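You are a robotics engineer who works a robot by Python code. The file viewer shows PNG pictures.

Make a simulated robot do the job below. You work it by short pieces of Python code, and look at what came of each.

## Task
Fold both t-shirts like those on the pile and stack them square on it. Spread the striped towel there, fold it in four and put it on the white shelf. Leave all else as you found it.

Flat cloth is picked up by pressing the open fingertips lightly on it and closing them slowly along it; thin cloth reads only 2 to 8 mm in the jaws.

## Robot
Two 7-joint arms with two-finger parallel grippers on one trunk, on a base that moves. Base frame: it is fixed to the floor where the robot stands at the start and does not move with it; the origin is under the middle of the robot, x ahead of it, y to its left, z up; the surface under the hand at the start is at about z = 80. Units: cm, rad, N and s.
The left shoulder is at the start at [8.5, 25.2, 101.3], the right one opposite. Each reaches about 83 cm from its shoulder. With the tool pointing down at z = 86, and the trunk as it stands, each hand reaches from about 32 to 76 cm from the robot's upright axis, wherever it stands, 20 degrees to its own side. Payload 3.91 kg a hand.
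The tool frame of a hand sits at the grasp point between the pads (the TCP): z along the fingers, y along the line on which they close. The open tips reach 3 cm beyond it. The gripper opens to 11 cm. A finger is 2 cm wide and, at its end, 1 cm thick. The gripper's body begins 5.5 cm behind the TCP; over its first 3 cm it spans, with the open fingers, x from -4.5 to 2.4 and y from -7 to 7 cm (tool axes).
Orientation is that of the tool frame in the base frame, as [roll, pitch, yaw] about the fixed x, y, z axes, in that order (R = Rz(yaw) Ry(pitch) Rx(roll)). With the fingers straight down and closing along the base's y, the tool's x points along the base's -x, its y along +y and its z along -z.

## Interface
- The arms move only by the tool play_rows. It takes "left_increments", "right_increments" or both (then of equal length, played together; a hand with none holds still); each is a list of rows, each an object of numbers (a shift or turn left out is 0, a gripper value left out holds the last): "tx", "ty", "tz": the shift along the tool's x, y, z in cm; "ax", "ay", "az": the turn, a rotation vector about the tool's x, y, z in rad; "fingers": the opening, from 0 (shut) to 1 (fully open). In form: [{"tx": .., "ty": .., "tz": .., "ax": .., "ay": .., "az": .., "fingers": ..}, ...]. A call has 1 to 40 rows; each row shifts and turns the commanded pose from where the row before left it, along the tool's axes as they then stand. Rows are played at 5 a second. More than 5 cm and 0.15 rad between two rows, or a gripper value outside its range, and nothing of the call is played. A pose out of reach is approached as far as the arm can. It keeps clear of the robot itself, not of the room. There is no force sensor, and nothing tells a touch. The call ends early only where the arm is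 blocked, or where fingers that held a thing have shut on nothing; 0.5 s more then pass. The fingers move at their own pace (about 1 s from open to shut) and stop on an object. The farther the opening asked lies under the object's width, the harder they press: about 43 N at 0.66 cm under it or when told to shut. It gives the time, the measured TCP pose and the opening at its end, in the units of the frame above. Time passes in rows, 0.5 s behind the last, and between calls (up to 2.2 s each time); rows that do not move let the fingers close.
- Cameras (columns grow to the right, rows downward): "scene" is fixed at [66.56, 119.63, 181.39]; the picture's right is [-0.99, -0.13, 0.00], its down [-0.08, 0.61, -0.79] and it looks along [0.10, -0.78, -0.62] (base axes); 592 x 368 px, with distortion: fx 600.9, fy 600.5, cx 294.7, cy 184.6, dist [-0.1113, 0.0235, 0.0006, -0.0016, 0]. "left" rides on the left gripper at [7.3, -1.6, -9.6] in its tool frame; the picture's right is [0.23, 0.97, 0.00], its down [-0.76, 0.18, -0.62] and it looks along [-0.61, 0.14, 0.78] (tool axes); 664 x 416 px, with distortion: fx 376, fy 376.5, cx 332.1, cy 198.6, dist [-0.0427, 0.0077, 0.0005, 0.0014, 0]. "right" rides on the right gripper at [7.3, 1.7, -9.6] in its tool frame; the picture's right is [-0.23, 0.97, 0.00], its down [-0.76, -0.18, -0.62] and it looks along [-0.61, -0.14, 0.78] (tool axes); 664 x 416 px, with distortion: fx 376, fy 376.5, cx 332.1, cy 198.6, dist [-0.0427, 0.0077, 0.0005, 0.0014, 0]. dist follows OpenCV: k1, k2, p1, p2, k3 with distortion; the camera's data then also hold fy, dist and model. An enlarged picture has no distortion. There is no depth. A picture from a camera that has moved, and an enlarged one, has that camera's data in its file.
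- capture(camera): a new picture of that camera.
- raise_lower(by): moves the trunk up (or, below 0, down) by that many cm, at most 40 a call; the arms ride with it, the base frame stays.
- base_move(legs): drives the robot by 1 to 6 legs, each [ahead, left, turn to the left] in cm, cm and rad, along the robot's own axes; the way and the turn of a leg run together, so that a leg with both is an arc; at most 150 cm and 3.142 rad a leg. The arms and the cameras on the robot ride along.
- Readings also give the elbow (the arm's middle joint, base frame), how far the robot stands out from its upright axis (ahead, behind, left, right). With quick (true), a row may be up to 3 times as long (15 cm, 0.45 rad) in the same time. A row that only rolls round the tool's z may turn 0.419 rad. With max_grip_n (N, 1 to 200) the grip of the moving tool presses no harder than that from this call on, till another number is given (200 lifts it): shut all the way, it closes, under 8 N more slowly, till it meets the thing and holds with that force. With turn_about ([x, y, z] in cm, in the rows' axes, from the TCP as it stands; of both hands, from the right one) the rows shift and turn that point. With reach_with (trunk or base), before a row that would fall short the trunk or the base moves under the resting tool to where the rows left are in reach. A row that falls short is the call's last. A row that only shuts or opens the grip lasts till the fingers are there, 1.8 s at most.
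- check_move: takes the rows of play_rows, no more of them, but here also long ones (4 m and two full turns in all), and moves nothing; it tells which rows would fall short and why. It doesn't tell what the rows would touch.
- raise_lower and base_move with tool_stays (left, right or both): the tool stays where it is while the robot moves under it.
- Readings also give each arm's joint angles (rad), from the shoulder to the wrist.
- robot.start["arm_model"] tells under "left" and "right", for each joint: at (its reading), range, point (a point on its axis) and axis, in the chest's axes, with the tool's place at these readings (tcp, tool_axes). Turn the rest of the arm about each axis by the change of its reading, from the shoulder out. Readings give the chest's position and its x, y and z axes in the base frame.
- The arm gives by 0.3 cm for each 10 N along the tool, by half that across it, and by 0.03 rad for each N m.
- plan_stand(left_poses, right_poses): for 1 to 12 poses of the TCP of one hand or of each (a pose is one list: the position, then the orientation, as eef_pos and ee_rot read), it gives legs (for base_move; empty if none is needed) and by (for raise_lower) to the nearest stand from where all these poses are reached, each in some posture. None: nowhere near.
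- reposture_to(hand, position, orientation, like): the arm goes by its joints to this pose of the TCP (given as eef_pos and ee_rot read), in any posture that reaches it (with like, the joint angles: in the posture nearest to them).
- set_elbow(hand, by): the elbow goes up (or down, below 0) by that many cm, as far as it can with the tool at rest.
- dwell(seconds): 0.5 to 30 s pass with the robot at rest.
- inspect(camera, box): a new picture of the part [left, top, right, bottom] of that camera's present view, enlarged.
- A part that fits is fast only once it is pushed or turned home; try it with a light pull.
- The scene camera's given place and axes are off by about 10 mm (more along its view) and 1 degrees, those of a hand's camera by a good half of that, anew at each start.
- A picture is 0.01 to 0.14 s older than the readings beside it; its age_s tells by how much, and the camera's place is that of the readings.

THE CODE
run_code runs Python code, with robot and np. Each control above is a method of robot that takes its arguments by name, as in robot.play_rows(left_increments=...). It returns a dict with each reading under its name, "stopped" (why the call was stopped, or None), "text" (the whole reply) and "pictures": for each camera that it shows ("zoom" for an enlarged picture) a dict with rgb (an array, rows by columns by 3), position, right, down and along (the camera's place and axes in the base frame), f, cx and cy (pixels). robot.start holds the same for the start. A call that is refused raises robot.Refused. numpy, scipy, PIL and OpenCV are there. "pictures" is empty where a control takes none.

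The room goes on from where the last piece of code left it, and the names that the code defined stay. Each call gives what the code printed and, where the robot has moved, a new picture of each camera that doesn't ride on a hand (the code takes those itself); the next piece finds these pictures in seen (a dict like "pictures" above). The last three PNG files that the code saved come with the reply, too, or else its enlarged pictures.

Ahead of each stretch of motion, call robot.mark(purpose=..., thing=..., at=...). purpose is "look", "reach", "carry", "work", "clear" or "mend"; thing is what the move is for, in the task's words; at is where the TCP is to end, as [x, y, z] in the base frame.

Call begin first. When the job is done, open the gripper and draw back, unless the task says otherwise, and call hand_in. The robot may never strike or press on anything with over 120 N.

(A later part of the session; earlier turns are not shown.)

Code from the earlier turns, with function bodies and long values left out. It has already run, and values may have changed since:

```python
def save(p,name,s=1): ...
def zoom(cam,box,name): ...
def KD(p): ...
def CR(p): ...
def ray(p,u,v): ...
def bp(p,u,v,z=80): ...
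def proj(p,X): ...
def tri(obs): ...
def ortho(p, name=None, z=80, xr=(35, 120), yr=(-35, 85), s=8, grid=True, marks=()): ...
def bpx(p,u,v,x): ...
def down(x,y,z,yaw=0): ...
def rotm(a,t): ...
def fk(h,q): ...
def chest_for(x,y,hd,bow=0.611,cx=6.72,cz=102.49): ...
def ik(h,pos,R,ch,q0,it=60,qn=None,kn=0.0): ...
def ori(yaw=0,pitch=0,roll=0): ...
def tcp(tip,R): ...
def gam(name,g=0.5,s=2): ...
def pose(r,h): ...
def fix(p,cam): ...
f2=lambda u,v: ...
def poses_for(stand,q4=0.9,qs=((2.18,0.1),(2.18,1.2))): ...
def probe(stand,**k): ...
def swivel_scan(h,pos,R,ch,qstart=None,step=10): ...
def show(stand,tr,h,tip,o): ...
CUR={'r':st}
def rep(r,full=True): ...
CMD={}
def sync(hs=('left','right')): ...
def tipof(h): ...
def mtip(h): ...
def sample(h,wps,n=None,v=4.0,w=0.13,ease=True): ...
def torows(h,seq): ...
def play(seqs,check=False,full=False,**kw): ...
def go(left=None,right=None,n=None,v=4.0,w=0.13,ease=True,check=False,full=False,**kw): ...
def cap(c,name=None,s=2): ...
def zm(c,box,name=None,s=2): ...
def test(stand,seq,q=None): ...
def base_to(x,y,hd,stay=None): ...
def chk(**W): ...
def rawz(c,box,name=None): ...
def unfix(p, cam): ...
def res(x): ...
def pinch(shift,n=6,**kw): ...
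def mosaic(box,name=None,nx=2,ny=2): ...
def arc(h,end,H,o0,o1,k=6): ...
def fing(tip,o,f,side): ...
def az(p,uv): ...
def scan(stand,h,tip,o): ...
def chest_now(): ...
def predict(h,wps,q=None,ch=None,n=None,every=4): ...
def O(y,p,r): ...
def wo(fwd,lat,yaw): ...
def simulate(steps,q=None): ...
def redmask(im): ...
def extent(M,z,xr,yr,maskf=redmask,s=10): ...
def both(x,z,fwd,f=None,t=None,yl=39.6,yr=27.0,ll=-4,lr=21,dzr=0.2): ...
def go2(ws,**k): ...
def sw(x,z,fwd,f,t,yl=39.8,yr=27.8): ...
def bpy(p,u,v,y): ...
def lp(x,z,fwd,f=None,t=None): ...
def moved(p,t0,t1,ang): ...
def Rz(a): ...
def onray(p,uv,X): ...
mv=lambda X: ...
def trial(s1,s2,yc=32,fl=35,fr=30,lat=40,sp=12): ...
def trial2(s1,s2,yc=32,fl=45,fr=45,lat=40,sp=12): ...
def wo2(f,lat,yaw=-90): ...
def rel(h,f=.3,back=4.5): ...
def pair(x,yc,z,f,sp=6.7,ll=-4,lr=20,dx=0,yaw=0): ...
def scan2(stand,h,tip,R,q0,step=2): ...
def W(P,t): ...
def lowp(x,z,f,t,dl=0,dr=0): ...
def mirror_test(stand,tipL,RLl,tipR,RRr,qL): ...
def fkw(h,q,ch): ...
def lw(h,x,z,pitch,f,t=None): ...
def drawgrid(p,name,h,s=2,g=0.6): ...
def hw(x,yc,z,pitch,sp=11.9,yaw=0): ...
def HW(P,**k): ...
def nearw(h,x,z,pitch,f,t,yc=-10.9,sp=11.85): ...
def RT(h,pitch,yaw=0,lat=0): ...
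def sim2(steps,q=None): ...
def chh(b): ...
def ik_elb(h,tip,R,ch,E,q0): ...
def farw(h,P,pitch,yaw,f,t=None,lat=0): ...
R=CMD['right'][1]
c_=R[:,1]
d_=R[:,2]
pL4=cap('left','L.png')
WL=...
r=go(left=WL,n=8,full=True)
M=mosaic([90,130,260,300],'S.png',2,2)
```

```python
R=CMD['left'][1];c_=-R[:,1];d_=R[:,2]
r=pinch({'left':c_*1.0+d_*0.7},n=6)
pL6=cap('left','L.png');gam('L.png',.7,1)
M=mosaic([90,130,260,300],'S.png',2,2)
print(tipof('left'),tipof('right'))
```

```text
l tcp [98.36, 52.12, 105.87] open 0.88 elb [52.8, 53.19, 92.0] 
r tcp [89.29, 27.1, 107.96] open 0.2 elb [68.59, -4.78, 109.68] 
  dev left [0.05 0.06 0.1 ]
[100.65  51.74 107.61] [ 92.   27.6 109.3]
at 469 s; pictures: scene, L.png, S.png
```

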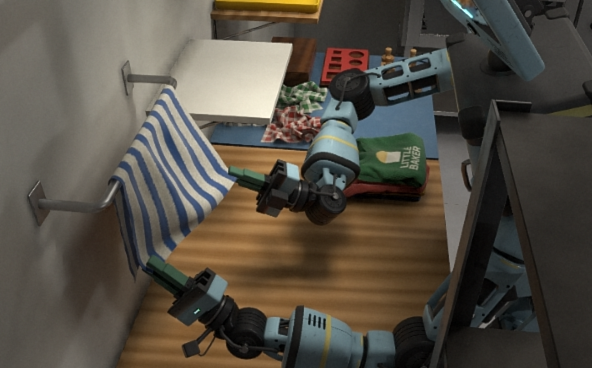

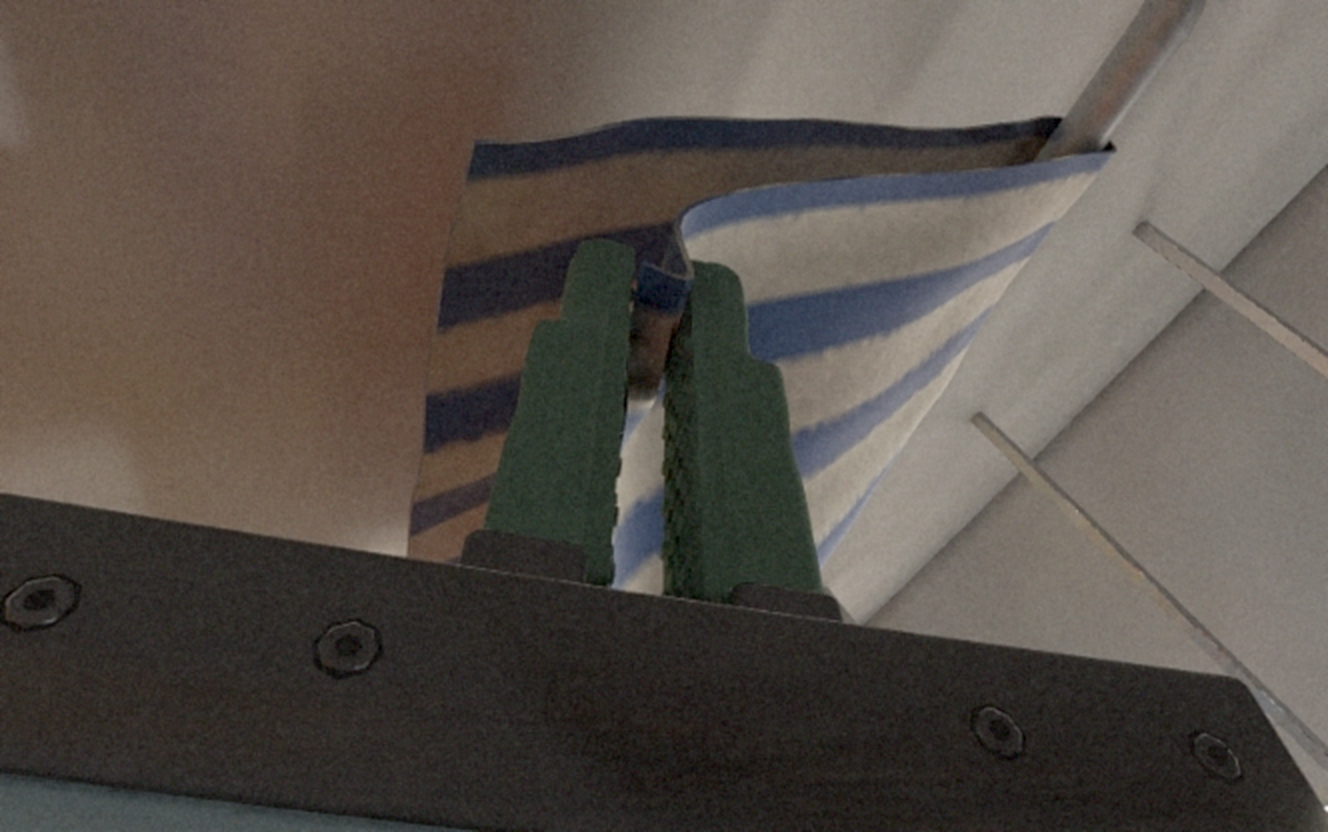

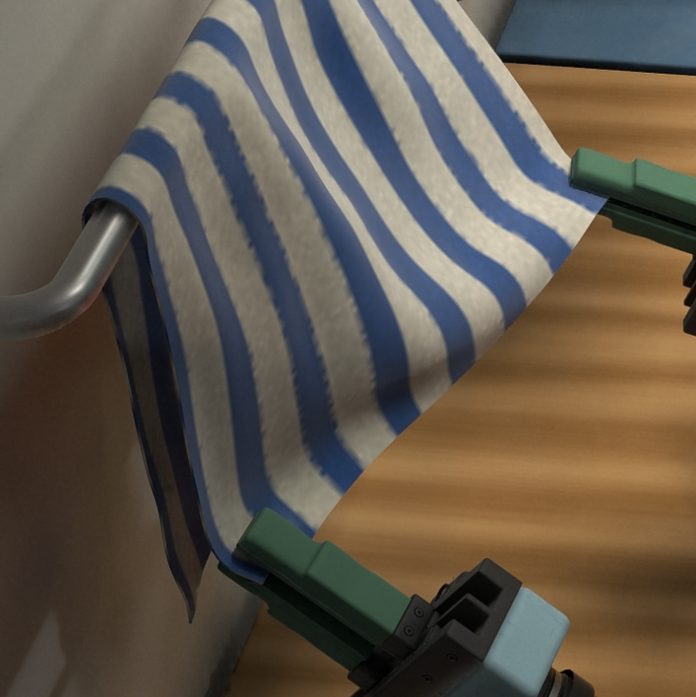

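```python
robot.mark(purpose='carry',thing='striped towel',at=[58,36,111])
WL=[((95,52,110),RT('left',115,-5),None),((89.5,52.1,112),RT('left',100,-3),None)]
WR=[((91.5,27.1,110.5),RT('right',109,7),None),((89.5,26.8,112),RT('right',100,4),None)]
predict('left',WL,n=8,every=2)
r=go(left=WL,right=WR,n=8,full=True)
M=mosaic([90,80,300,300],'S.png',2,2)
pL6=cap('left','L.png');gam('L.png',.7,1)
```

```text
l 1 tip [ 98.  52. 109.] elb [49. 54. 91.] wr [79. 54. 97.] q [ 0.65  0.34 -0.03  1.58  0.1   0.27 -1.29] 
l 3 tip [ 95.  52. 110.] elb [46. 55. 90.] wr [ 75.  54. 101.] q [ 0.53  0.38  0.02  1.86  0.11 -0.04 -1.28] 
l 5 tip [ 92.  52. 111.] elb [44. 57. 90.] wr [ 70.  53. 105.] q [ 0.47  0.43  0.06  2.07  0.14 -0.33 -1.25] 
l 7 tip [ 90.  52. 112.] elb [43. 59. 91.] wr [ 68.  53. 108.] q [ 0.44  0.48  0.09  2.2   0.17 -0.55 -1.23] 
l tcp [86.53, 52.24, 111.54] open 0.88 elb [43.09, 58.0, 90.4] q [0.445, 0.456, 0.096, 2.204, 0.195, -0.55, -1.265]
r tcp [86.5, 26.54, 111.47] open 0.2 elb [69.31, -5.42, 111.7] q [1.686, 0.03, -1.695, 1.719, -0.421, -1.653, 0.077]
t 470.9 base [32.45, 17.73, -0.003] chest [35.12, 17.91, 120.43] [0.9402, -0.0046, -0.3405] out [57.0, 28.0, 47.0, 31.0] [-45.5, 6.0]
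at 471 s; pictures: scene, S.png, L.png
```

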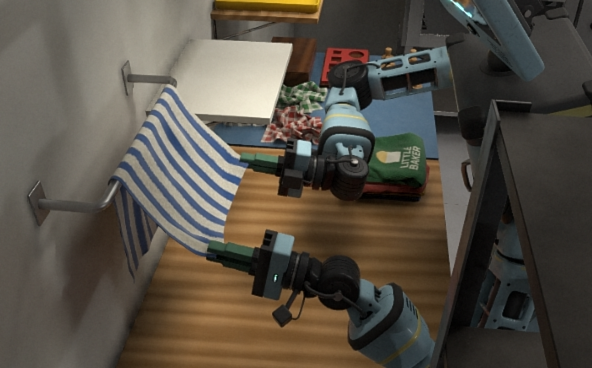

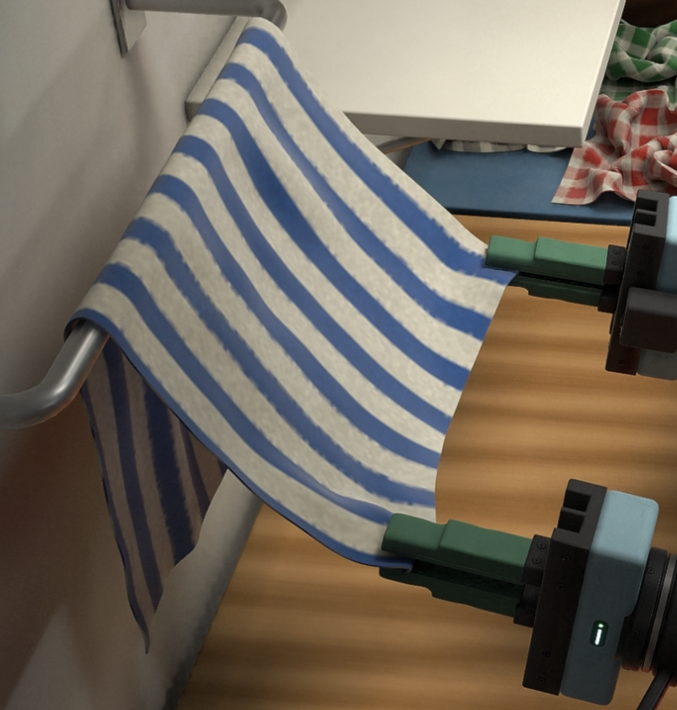

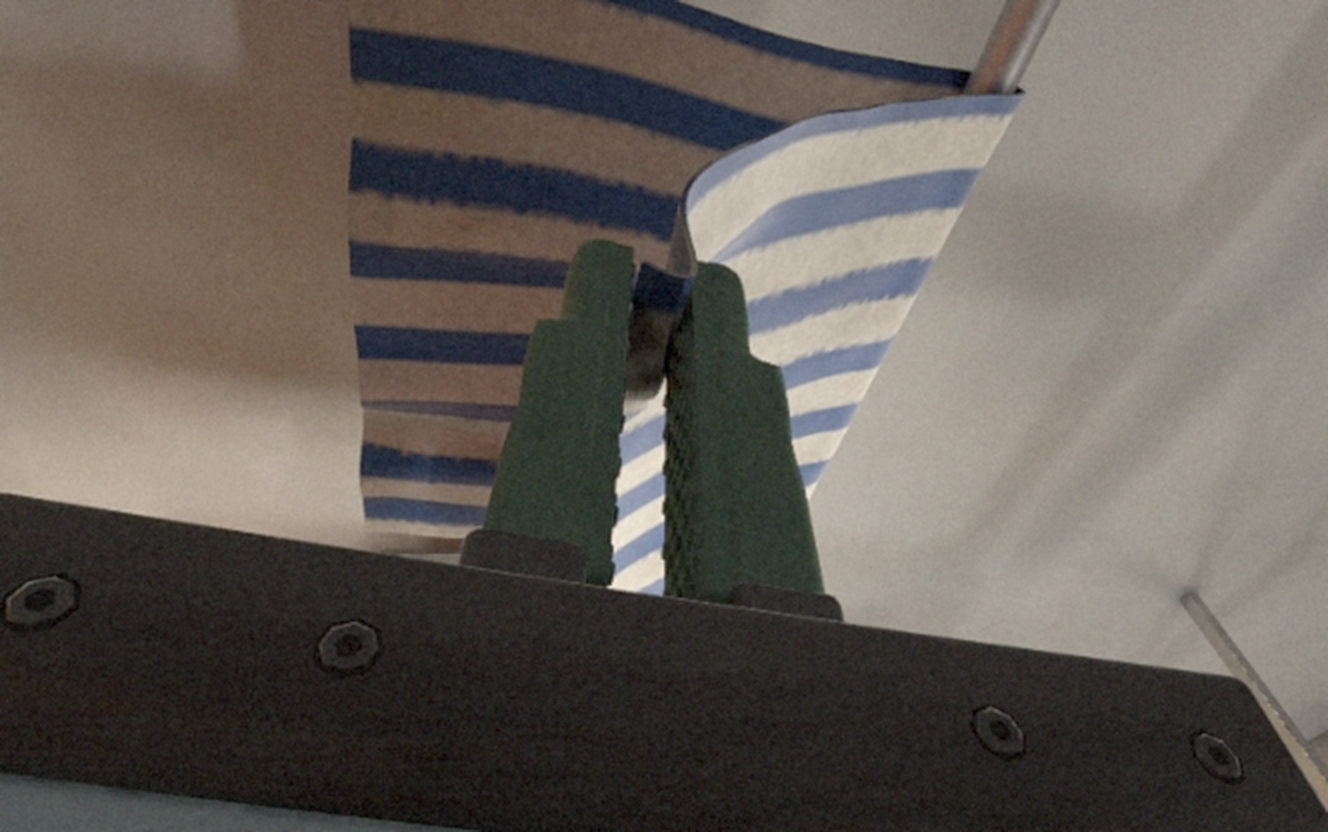

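```python
r=robot.set_elbow(hand='left',by=-2.0);rep(r);sync(('left',))
bx,by,bh=CUR['r']['robot x, y, heading']
r=base_to(bx-29,by-4,0)
print(tipof('left'),tipof('right'))
M=mosaic([100,120,480,368],'S.png',3,2)
pL7=cap('left','L.png');pR7=cap('right','R.png');gam('L.png',.7,1);gam('R.png',.7,1)
```

```text
l tcp [86.58, 52.23, 111.57] open 0.88 elb [43.8, 53.8, 88.81] q [0.464, 0.312, 0.173, 2.201, 0.361, -0.586, -1.543]
r tcp [86.54, 26.54, 111.52] open 0.2 elb [69.31, -5.42, 111.7] q [1.684, 0.028, -1.696, 1.717, -0.422, -1.653, 0.079]
t 471.9 base [32.45, 17.73, -0.003] chest [35.12, 17.91, 120.47] [0.9406, -0.0045, -0.3395] out [57.0, 28.0, 46.0, 31.0] [-45.5, 6.0]
l tcp [57.53, 48.06, 111.57] open 0.88 elb [14.91, 49.91, 88.8] q [0.464, 0.314, 0.173, 2.203, 0.36, -0.59, -1.539]
r tcp [57.39, 22.37, 111.52] open 0.2 elb [40.01, -9.5, 111.7] q [1.684, 0.028, -1.696, 1.717, -0.422, -1.653, 0.079]
t 474.3 base [3.65, 14.04, -0.014] chest [5.9, 13.99, 120.44] [0.9407, -0.0092, -0.339] out [57.0, 28.0, 46.0, 31.0] [-45.5, 6.0]
[ 60.48  47.9  112.1 ] [ 60.33  22.57 112.06]
at 476 s; pictures: scene, S.png, L.png, R.png
```

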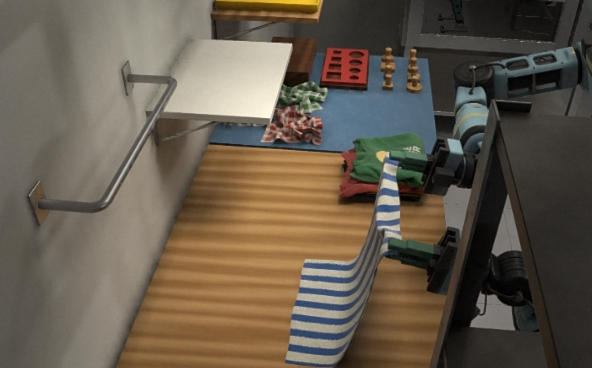

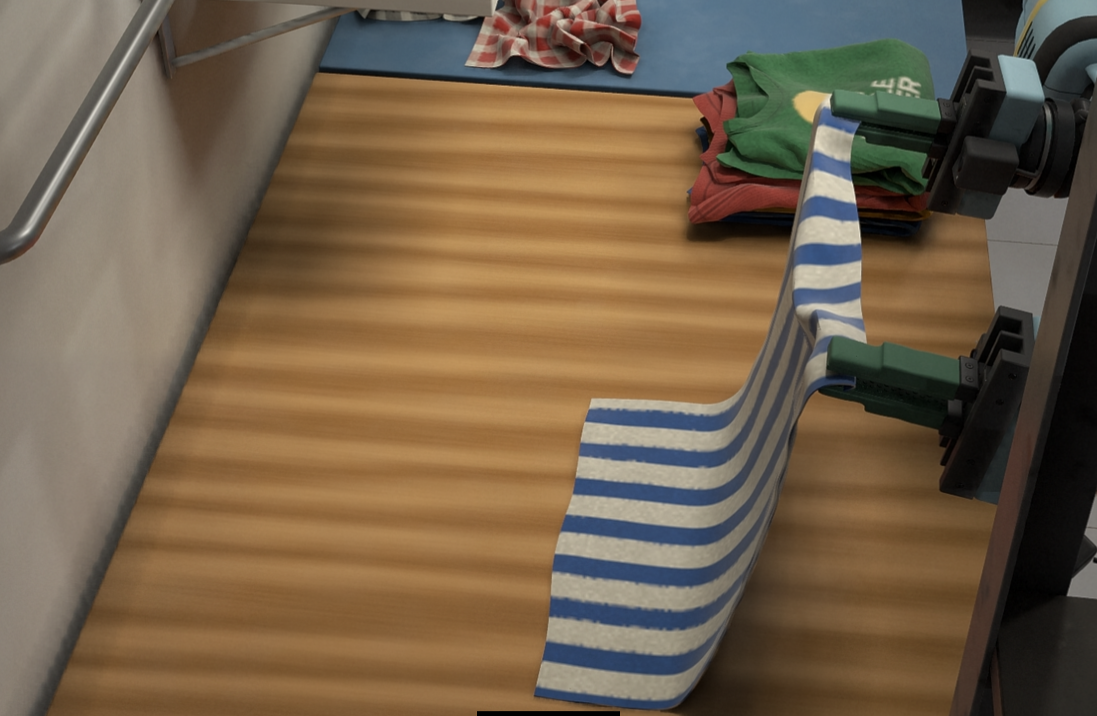

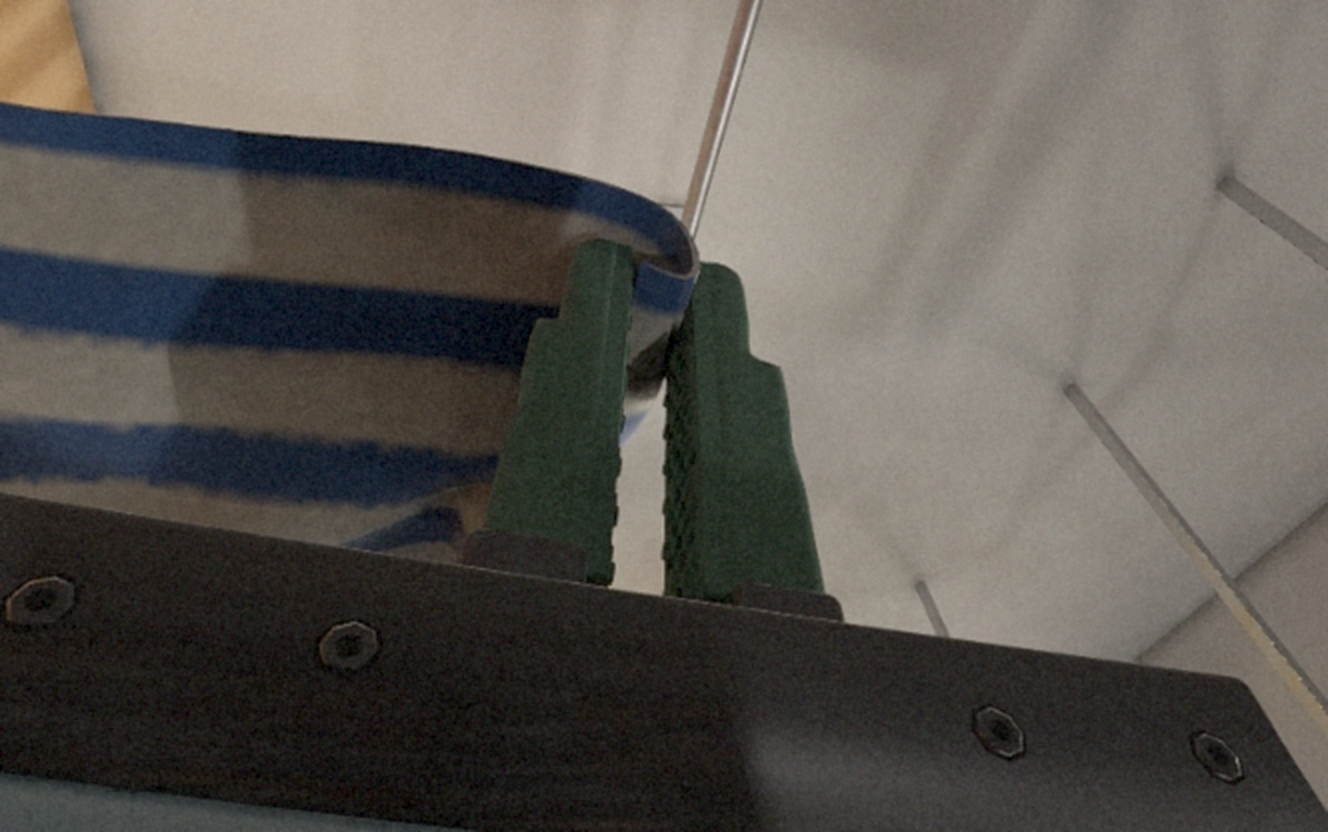

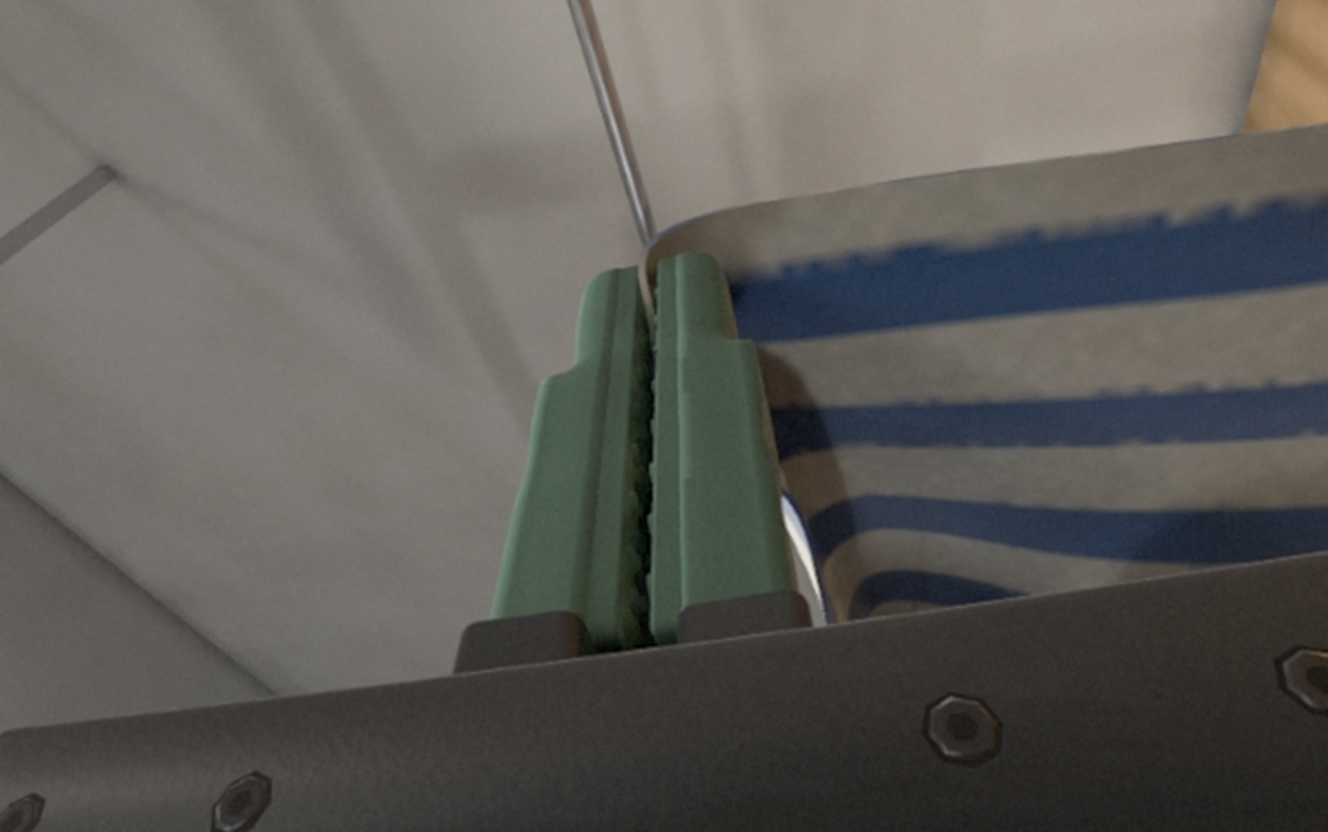

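```python
print(bp(M,591,399,80.3),bp(M,535,696,80.3),np.linalg.norm(bp(M,591,399,80.3)-bp(M,535,696,80.3)))
def TW(x,yc,z,pitch,yl=-2,yr=5,sp=25.6):
    return {'left':(np.array([x,yc+sp/2,z]),RT('left',pitch,yl)),'right':(np.array([x,yc-sp/2,z]),RT('right',pitch,yr))}
q=sim2([(None,TW(66,34,121,92)),(None,TW(80,31.7,128,80,yr=10)),((13,17,0,18),'ride'),(None,TW(94,34.7,124,75,yr=10)),(None,TW(87,34.7,118.3,70,yr=9)),(None,TW(76.5,34.7,110.3,62,yr=7)),(None,TW(65.5,34.7,100.3,53)),(None,TW(56.5,34.7,90.3,45)),(None,TW(49.7,34.7,81.3,40))])
```

```text
[76.59 21.36 80.3 ] [77.22 50.14 80.3 ] 28.781042564658936
[ 3.65 14.04 -0.8  17.95] l [ 66.   46.8 121. ] elb [27. 50. 94.] max [27. 50.] wr [ 44.  48. 120.] q [ 0.89  0.33  0.08  2.12  0.29 -1.05 -1.46] 
[ 3.65 14.04 -0.8  17.95] r [ 66.   21.2 121. ] elb [ 41. -11. 118.] max [ 41. -10.] wr [ 44.  19. 120.] q [ 1.85  0.08 -1.48  1.67 -0.09 -1.48 -0.09] 
[ 3.65 14.04 -0.8  17.95] l [ 80.   44.5 128. ] elb [ 39.  47. 108.] max [39. 50.] wr [ 58.  45. 132.] q [ 1.46  0.26 -0.1   1.46  0.26 -1.15 -1.5 ] 
[ 3.65 14.04 -0.8  17.95] r [ 80.   18.9 128. ] elb [ 41.  -9. 124.] max [41. -9.] wr [ 59.  15. 132.] q [ 2.03  0.   -1.33  1.03  0.39 -0.95 -0.46] 
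[13. 17.  0. 18.] l ride tip [ 89.  49. 128.] elb [ 48.  50. 108.] wr [ 67.  49. 132.]
[13. 17.  0. 18.] r ride tip [ 89.  23. 128.] elb [ 50.  -5. 124.] wr [ 68.  19. 132.]
[13. 17.  0. 18.] l [ 94.   47.5 124. ] elb [ 49.  49. 110.] max [49. 50.] wr [ 73.  48. 130.] q [ 1.54  0.21 -0.14  1.18  0.26 -1.03 -1.55] 
[13. 17.  0. 18.] r [ 94.   21.9 124. ] elb [ 50.  -1. 123.] max [50. -1.] wr [ 73.  18. 130.] q [ 2.01 -0.12 -1.33  0.67  0.52 -0.78 -0.63] 
[13. 17.  0. 18.] l [ 87.   47.5 118.3] elb [ 45.  51. 103.] max [48. 51.] wr [ 66.  48. 126.] q [ 1.3   0.27 -0.11  1.56  0.27 -1.26 -1.48] 
[13. 17.  0. 18.] r [ 87.   21.9 118.3] elb [ 51.  -7. 120.] max [51. -2.] wr [ 67.  19. 126.] q [ 1.92  0.06 -1.37  1.19  0.43 -1.09 -0.43] 
[13. 17.  0. 18.] l [ 76.5  47.5 110.3] elb [39. 53. 96.] max [45. 53.] wr [ 57.  48. 121.] q [ 0.99  0.33 -0.05  1.98  0.3  -1.5  -1.41] 
[13. 17.  0. 18.] r [ 76.5  21.9 110.3] elb [ 51. -10. 116.] max [51. -8.] wr [ 57.  20. 121.] q [ 1.81  0.15 -1.41  1.62  0.42 -1.43 -0.24] 
[13. 17.  0. 18.] l [ 65.5  47.5 100.3] elb [28. 54. 91.] max [38. 54.] wr [ 48.  48. 114.] q [ 0.61  0.36  0.02  2.3   0.32 -1.6  -1.37] 
[13. 17.  0. 18.] r [ 65.5  21.9 100.3] elb [ 50. -10. 111.] max [ 51. -10.] wr [ 48.  20. 114.] q [ 1.65  0.15 -1.5   1.89  0.39 -1.68 -0.05] 
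[13. 17.  0. 18.] l [56.5 47.5 90.3] elb [16. 54. 89.] max [27. 54.] wr [ 41.  48. 106.] q [ 0.21  0.35  0.07  2.43  0.29 -1.49 -1.38] 
[13. 17.  0. 18.] r [56.5 21.9 90.3] elb [ 47. -10. 105.] max [ 49. -10.] wr [ 41.  21. 106.] q [ 1.47  0.13 -1.64  2.    0.32 -1.77  0.1 ] 
[13. 17.  0. 18.] l [49.7 47.5 81.3] elb [ 6. 53. 90.] max [15. 54.] wr [36. 48. 98.] q [-0.11  0.31  0.08  2.4   0.23 -1.24 -1.42] 
[13. 17.  0. 18.] r [49.7 21.9 81.3] elb [ 44.  -9. 100.] max [47. -9.] wr [36. 21. 98.] q [ 1.3   0.11 -1.79  1.97  0.22 -1.75  0.21]
at 476 s; pictures: none, as the robot has not moved
```

```python
def TWs(P,**k):
    out={'left':[],'right':[]}
    for row in P:
        kk=dict(k);kk.update(row[4] if len(row)>4 else {})
        d=TW(*row[:4],**kk)
        for h in out: out[h].append((d[h][0],d[h][1],None))
    return out
robot.mark(purpose='carry',thing='striped towel',at=[91,35,125])
W_=TWs([(65,34.5,121,92),(73,33.2,127,85,dict(yr=8)),(81,32.3,128,80,dict(yr=12))])
r=go(**W_,n=11,full=True)
r=base_to(13,16,0)
print(tipof('left'),tipof('right'))
```

```text
l tcp [78.04, 45.19, 128.44] open 0.9 elb [38.58, 47.39, 108.9] q [1.484, 0.269, -0.126, 1.388, 0.281, -1.098, -1.51]
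r tcp [78.17, 18.88, 128.5] open 0.2 elb [40.61, -7.59, 123.59] q [2.009, -0.033, -1.286, 0.944, 0.401, -0.881, -0.543]
t 479.0 base [3.62, 14.04, -0.014] chest [5.96, 13.98, 120.39] [0.94, -0.0092, -0.3409] out [78.0, 28.0, 43.0, 31.0] [-45.5, 6.0]
l tcp [86.98, 48.03, 128.51] open 0.9 elb [47.62, 49.69, 108.91] q [1.485, 0.269, -0.127, 1.388, 0.281, -1.101, -1.508]
r tcp [87.38, 21.84, 128.56] open 0.2 elb [50.31, -5.19, 123.6] q [2.009, -0.031, -1.286, 0.948, 0.4, -0.883, -0.539]
t 481.0 base [12.61, 16.24, 0.002] chest [15.33, 15.93, 120.41] [0.9403, 0.0036, -0.3403] out [78.0, 28.0, 43.0, 31.0] [-45.4, 6.0]
[ 89.93  47.96 127.99] [ 90.26  22.48 128.04]
at 481 s; pictures: scene
```

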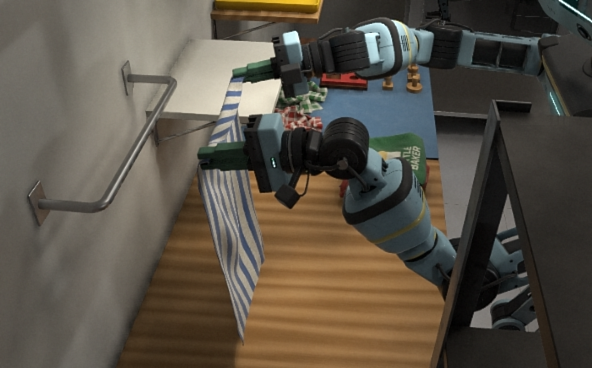

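```python
M=mosaic([170,50,330,368],'S.png',2,3)
S_=cap('scene')
print(bpy(S_,243,341,49.5),bpy(S_,264,258,21))
```

```text
[85.52 49.5  85.05] [86.31 21.   79.14]
at 485 s; pictures: S.png
```

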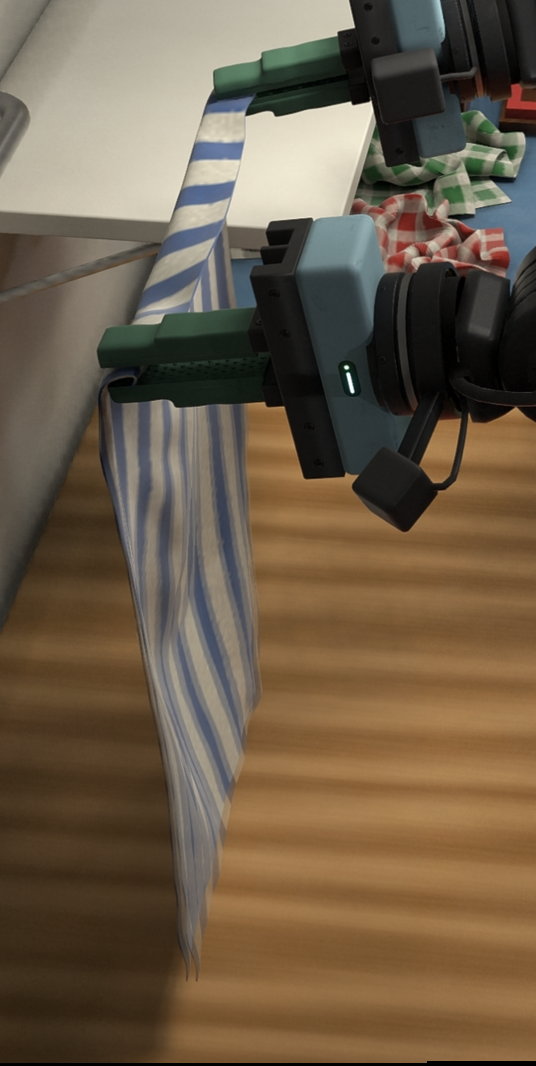

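```python
S_=cap('scene');save(S_,'S0.png',2)
P=[(93.6,35,125.6,77,dict(yr=14)),(92.4,35,123.2,75,dict(yr=14)),(87,35,118.3,70,dict(yr=11)),(76.5,35,110.3,62,dict(yr=8)),(65.5,35,100.3,53,dict(yr=5)),(56.5,35,90.3,45,dict(yr=3)),(52,35,84.2,41,dict(yr=2,yl=-1))]
W_=TWs(P)
ts=[4,6,9,13.5,18.5,23,26]
W_={h:[w+(t,) for w,t in zip(W_[h],ts)] for h in W_}
robot.mark(purpose='work',thing='striped towel',at=[48,35,84])
r=go(**W_,n=28,full=True)
M=mosaic([170,190,470,368],'S.png',3,2)
pL8=cap('left','L.png');pR8=cap('right','R.png');gam('L.png',.7,1);gam('R.png',.7,1)
```

```text
l tcp [50.11, 47.91, 86.37] open 0.9 elb [9.29, 53.19, 89.6] q [-0.003, 0.361, 0.103, 2.405, 0.288, -1.323, -1.388]
r tcp [50.08, 22.18, 86.46] open 0.2 elb [44.59, -8.37, 100.29] q [1.309, 0.066, -1.688, 1.927, 0.239, -1.801, 0.154]
t 491.4 base [12.64, 16.25, 0.002] chest [15.42, 15.96, 120.38] [0.9399, 0.0035, -0.3415] out [41.0, 28.0, 44.0, 32.0] [-45.4, 6.0]
  dev left [ 0.08  0.08 -0.09]
at 491 s; pictures: scene, S.png, L.png, R.png
```

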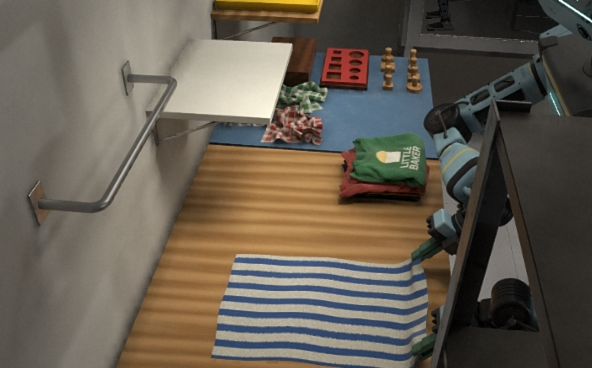

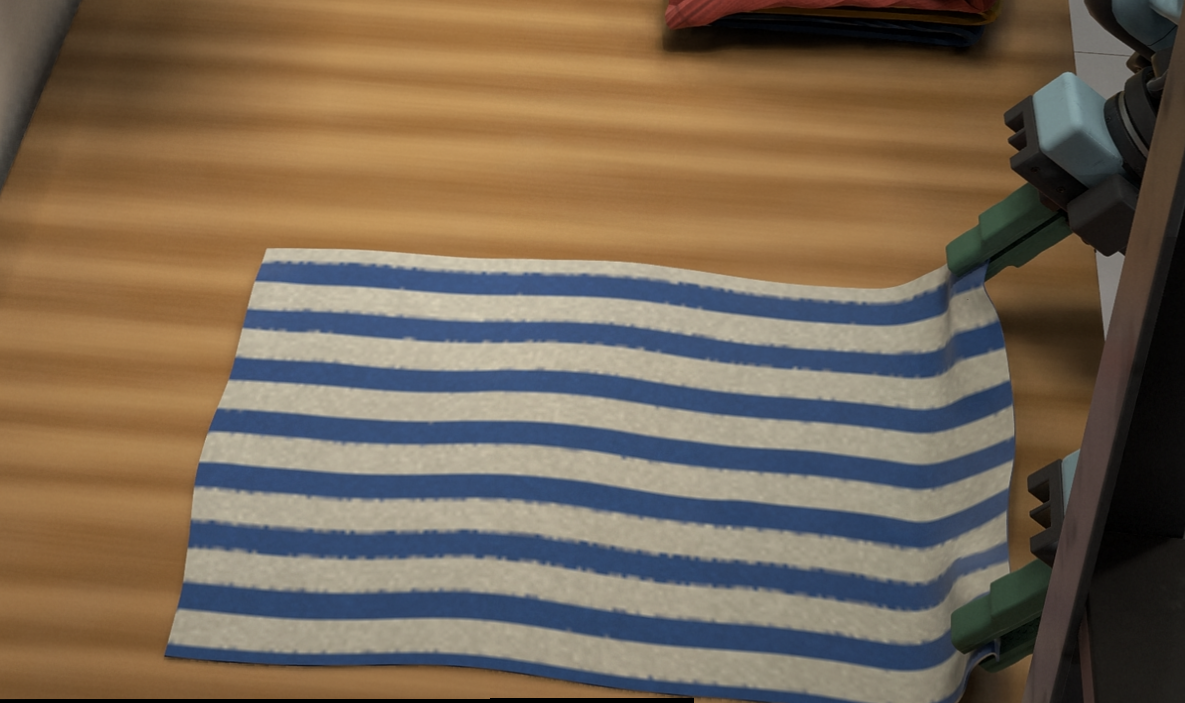

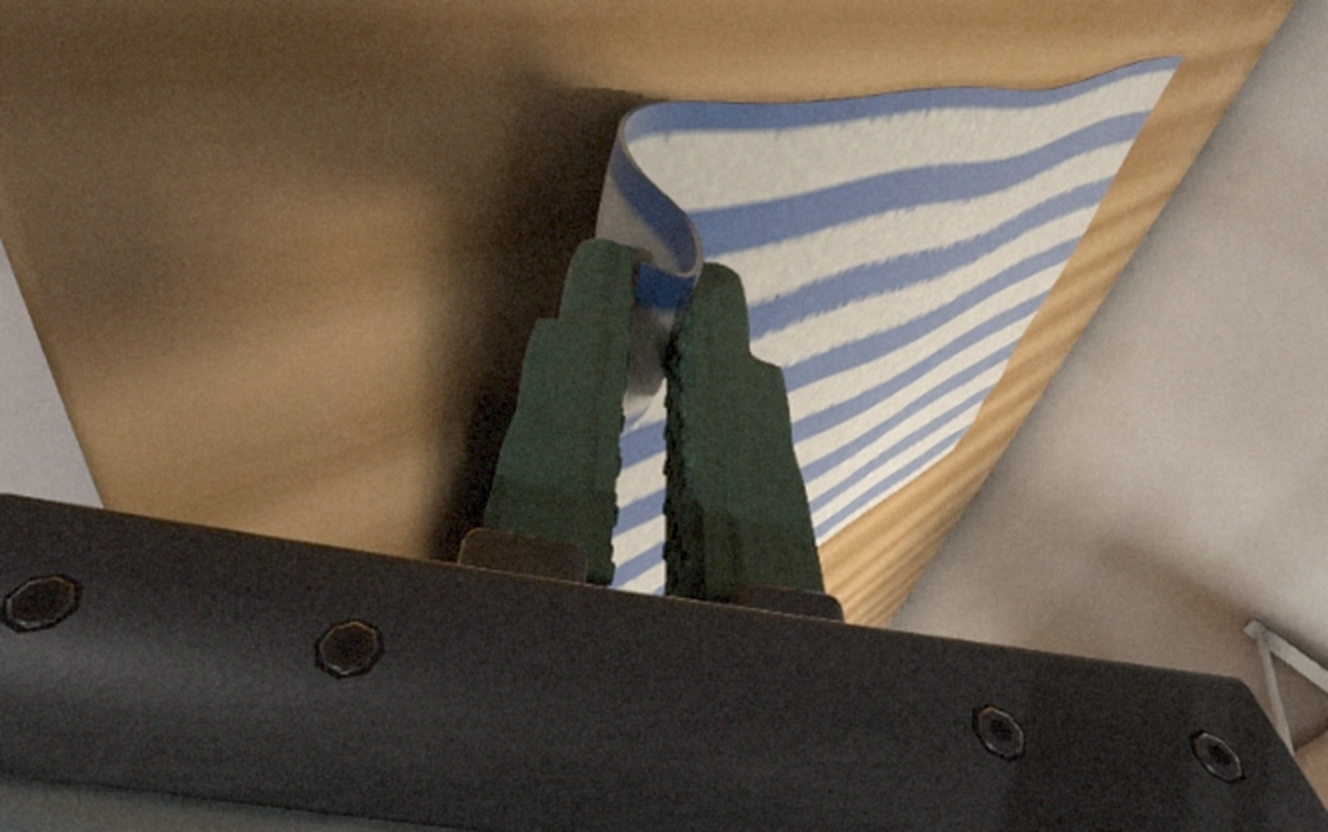

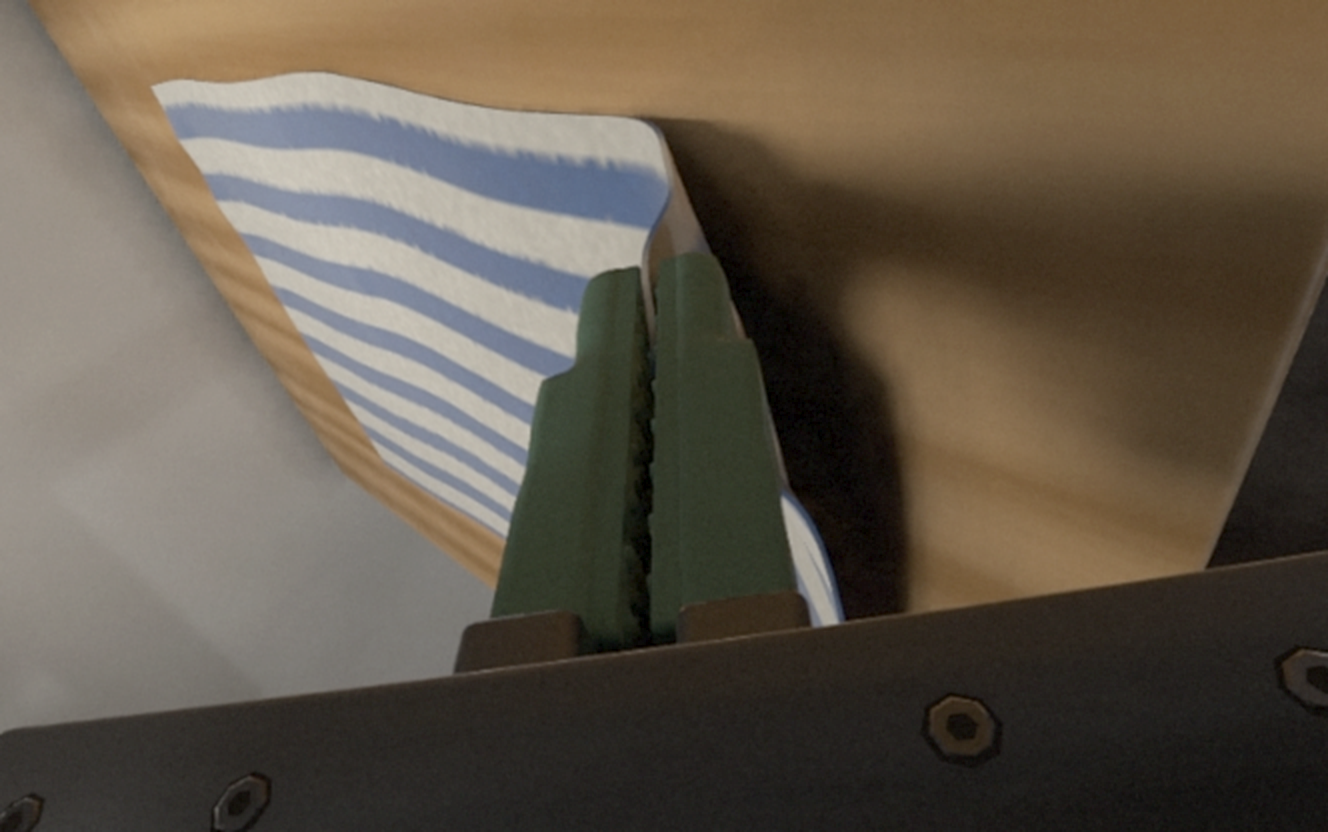

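```python
for u,v in ((267,248),(165,657),(460,258),(630,262),(760,280),(890,288),(470,666),(690,692),(925,520),(210,430)):
    print(bp(M,u,v,80.3).round(1))
for u,v in((660,100),(900,90),(1060,88),(1182,57)):print('L',bp(pL8,*f2(u,v),80.3).round(1))
for u,v in((640,120),(480,105),(320,72),(152,86)):print('R',bp(pR8,*f2(u,v),80.3).round(1))
```

```text
[92.7 21.7 80.3]
[92.  50.9 80.3]
[81.  21.  80.3]
[70.8 20.  80.3]
[63.  20.5 80.3]
[55.3 20.2 80.3]
[76.6 49.5 80.3]
[65.4 49.6 80.3]
[53.5 37.3 80.3]
[93.  36.1 80.3]
L [55.  49.9 80.3]
L [65.1 49.7 80.3]
L [77.6 49.3 80.3]
L [91.9 50.5 80.3]
R [55.4 20.6 80.3]
R [61.5 20.7 80.3]
R [70.6 20.1 80.3]
R [92.1 21.4 80.3]
at 491 s; pictures: none, as the robot has not moved
```

```python
def relw(h,x,z,pitch,f,t,yc=35.1,sp=26.0):
    return farw(h,(x,yc+(sp/2 if h=='left' else -sp/2),z),pitch,-1 if h=='left' else 2,f,t)
P=[(49.3,82.2,40,0.,2.5),(47.9,81.15,40,0.,5),(47.9,81.15,40,0.,5.6),(47.9,81.15,40,.24,9),(45.6,81.1,40,.26,12),(43.6,81.6,40,.26,14.5),(44,87,40,.28,18)]
W_={h:[relw(h,*p) for p in P] for h in('left','right')}
for w_ in W_['left']:print(w_[0])
predict('left',W_['left'],n=18,every=3)
print(go(**W_,n=18,ease=False,check=True))
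```

```text
[49.3 48.1 82.2]
[47.9  48.1  81.15]
[47.9  48.1  81.15]
[48.91 48.08 82.  ]
[46.7  48.08 82.02]
[44.7  48.08 82.52]
[45.18 48.08 87.99]
l 2 tip [49. 48. 82.] elb [ 6. 53. 90.] wr [35. 48. 99.] q [-0.11  0.35  0.12  2.42  0.28 -1.26 -1.4 ] 
l 5 tip [48. 48. 81.] elb [ 4. 52. 91.] wr [34. 48. 98.] q [-0.18  0.34  0.13  2.42  0.27 -1.19 -1.41] 
l 8 tip [49. 48. 82.] elb [ 5. 53. 91.] wr [35. 48. 99.] q [-0.13  0.35  0.13  2.42  0.27 -1.24 -1.4 ] 
l 11 tip [46. 48. 82.] elb [ 2. 53. 92.] wr [32. 48. 99.] q [-0.24  0.34  0.16  2.48  0.27 -1.2  -1.41] 
l 12 tip [45. 48. 82.] elb [ 1. 52. 93.] wr [31. 48. 99.] q [-0.28  0.33  0.17  2.49  0.28 -1.18 -1.42] ERR 0.8
l 13 tip [45. 48. 83.] elb [ 1. 52. 93.] wr [31. 49. 99.] q [-0.29  0.32  0.18  2.49  0.29 -1.18 -1.43] ERR 1.7
l 14 tip [45. 48. 84.] elb [ 1. 52. 92.] wr [31. 49. 99.] q [-0.28  0.31  0.2   2.49  0.3  -1.21 -1.44] ERR 3.1
l 15 tip [45. 48. 85.] elb [ 2. 51. 92.] wr [32. 49. 99.] q [-0.25  0.29  0.22  2.49  0.33 -1.27 -1.46] ERR 5.2
l 16 tip [45. 48. 86.] elb [ 3. 50. 91.] wr [ 32.  50. 100.] q [-0.21  0.26  0.26  2.49  0.36 -1.35 -1.5 ] ERR 7.3
l 17 tip [45. 48. 88.] elb [ 4. 49. 90.] wr [ 33.  50. 101.] q [-0.15  0.22  0.29  2.49  0.38 -1.43 -1.55] ERR 9.0
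check: left hand would fall short: row 15, 16, 17, 18 (row 15: joint 4 at its end (1 is at the shoulder); short by 0.5 cm and 0.0 rad; the last pose is in reach with the trunk moved by 5.0 cm; with reach_with the robot looks for a place from which the rows are in reach)
left hand would fall short: row 15, 16, 17, 18 (row 15: joint 4 at its end (1 is at the shoulder); short by 0.5 cm and 0.0 rad; the last pose is in reach with the trunk moved by 5.0 cm; with reach_with the robot looks for a place from which the rows are in reach)
at 491 s; pictures: scene
```

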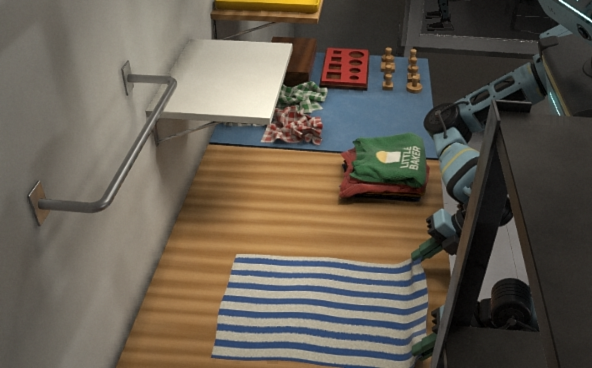

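```python
def relw(h,x,dy,z,pitch,f,t,yc=35.1,sp=26.0):
    s=1 if h=='left' else -1
    return farw(h,(x,yc+s*(sp/2+dy),z),pitch,-3*s-(dy*1.5 if h=='left' else 0),f,t)
P=[(49.3,0,82.2,40,0.,2.5),(47.9,0,81.15,40,0.,5),(47.9,0,81.15,40,0.,5.6),(47.9,0,81.15,40,.24,9),(45.9,1.0,81.1,38,.26,11.5),(45.0,2.8,81.4,36,.26,14),(49,3,86,34,.28,17)]
W_={h:[relw(h,*p) for p in P] for h in('left','right')}
predict('left',W_['left'],n=17,every=3)
t=go(**W_,n=17,ease=False,check=True)
if 'fall short' not in t:
    robot.mark(purpose='clear',thing='striped towel',at=[48,35,89])
    r=go(**W_,n=17,ease=False,full=True)
    M=mosaic([170,190,470,368],'S.png',3,2)
    pL8=cap('left','L.png');pR8=cap('right','R.png');gam('L.png',.7,1);gam('R.png',.7,1)
```

```text
l 2 tip [49. 48. 82.] elb [ 6. 54. 91.] wr [35. 49. 99.] q [-0.12  0.37  0.13  2.42  0.32 -1.24 -1.42] 
l 5 tip [48. 48. 81.] elb [ 4. 53. 91.] wr [34. 49. 98.] q [-0.19  0.36  0.14  2.42  0.31 -1.18 -1.44] 
l 8 tip [49. 48. 82.] elb [ 5. 53. 91.] wr [35. 49. 99.] q [-0.14  0.37  0.13  2.42  0.32 -1.23 -1.43] 
l 11 tip [47. 50. 82.] elb [ 4. 56. 93.] wr [ 33.  51. 100.] q [-0.22  0.44  0.22  2.44  0.44 -1.23 -1.46] 
l 14 tip [47. 51. 84.] elb [ 6. 58. 93.] wr [ 35.  53. 102.] q [-0.16  0.52  0.26  2.45  0.54 -1.32 -1.45] 
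l 16 tip [50. 51. 87.] elb [11. 60. 93.] wr [ 38.  53. 105.] q [ 0.01  0.58  0.23  2.43  0.6  -1.47 -1.39] 
check: every row is in reach
l tcp [48.71, 51.24, 89.24] open 3.19 elb [10.81, 59.7, 92.69] q [0.01, 0.572, 0.234, 2.428, 0.602, -1.47, -1.398]
r tcp [48.65, 19.08, 89.27] open 2.99 elb [45.0, -11.29, 100.9] q [1.321, 0.154, -1.585, 2.082, 0.396, -1.869, 0.11]
t 495.3 base [12.64, 16.25, 0.002] chest [15.43, 15.94, 120.38] [0.9398, 0.0036, -0.3416] out [40.0, 28.0, 52.0, 34.0] [-45.4, 6.0]
  dev left [ 0.11  0.09 -0.11]
at 495 s; pictures: scene, S.png, L.png, R.png
```

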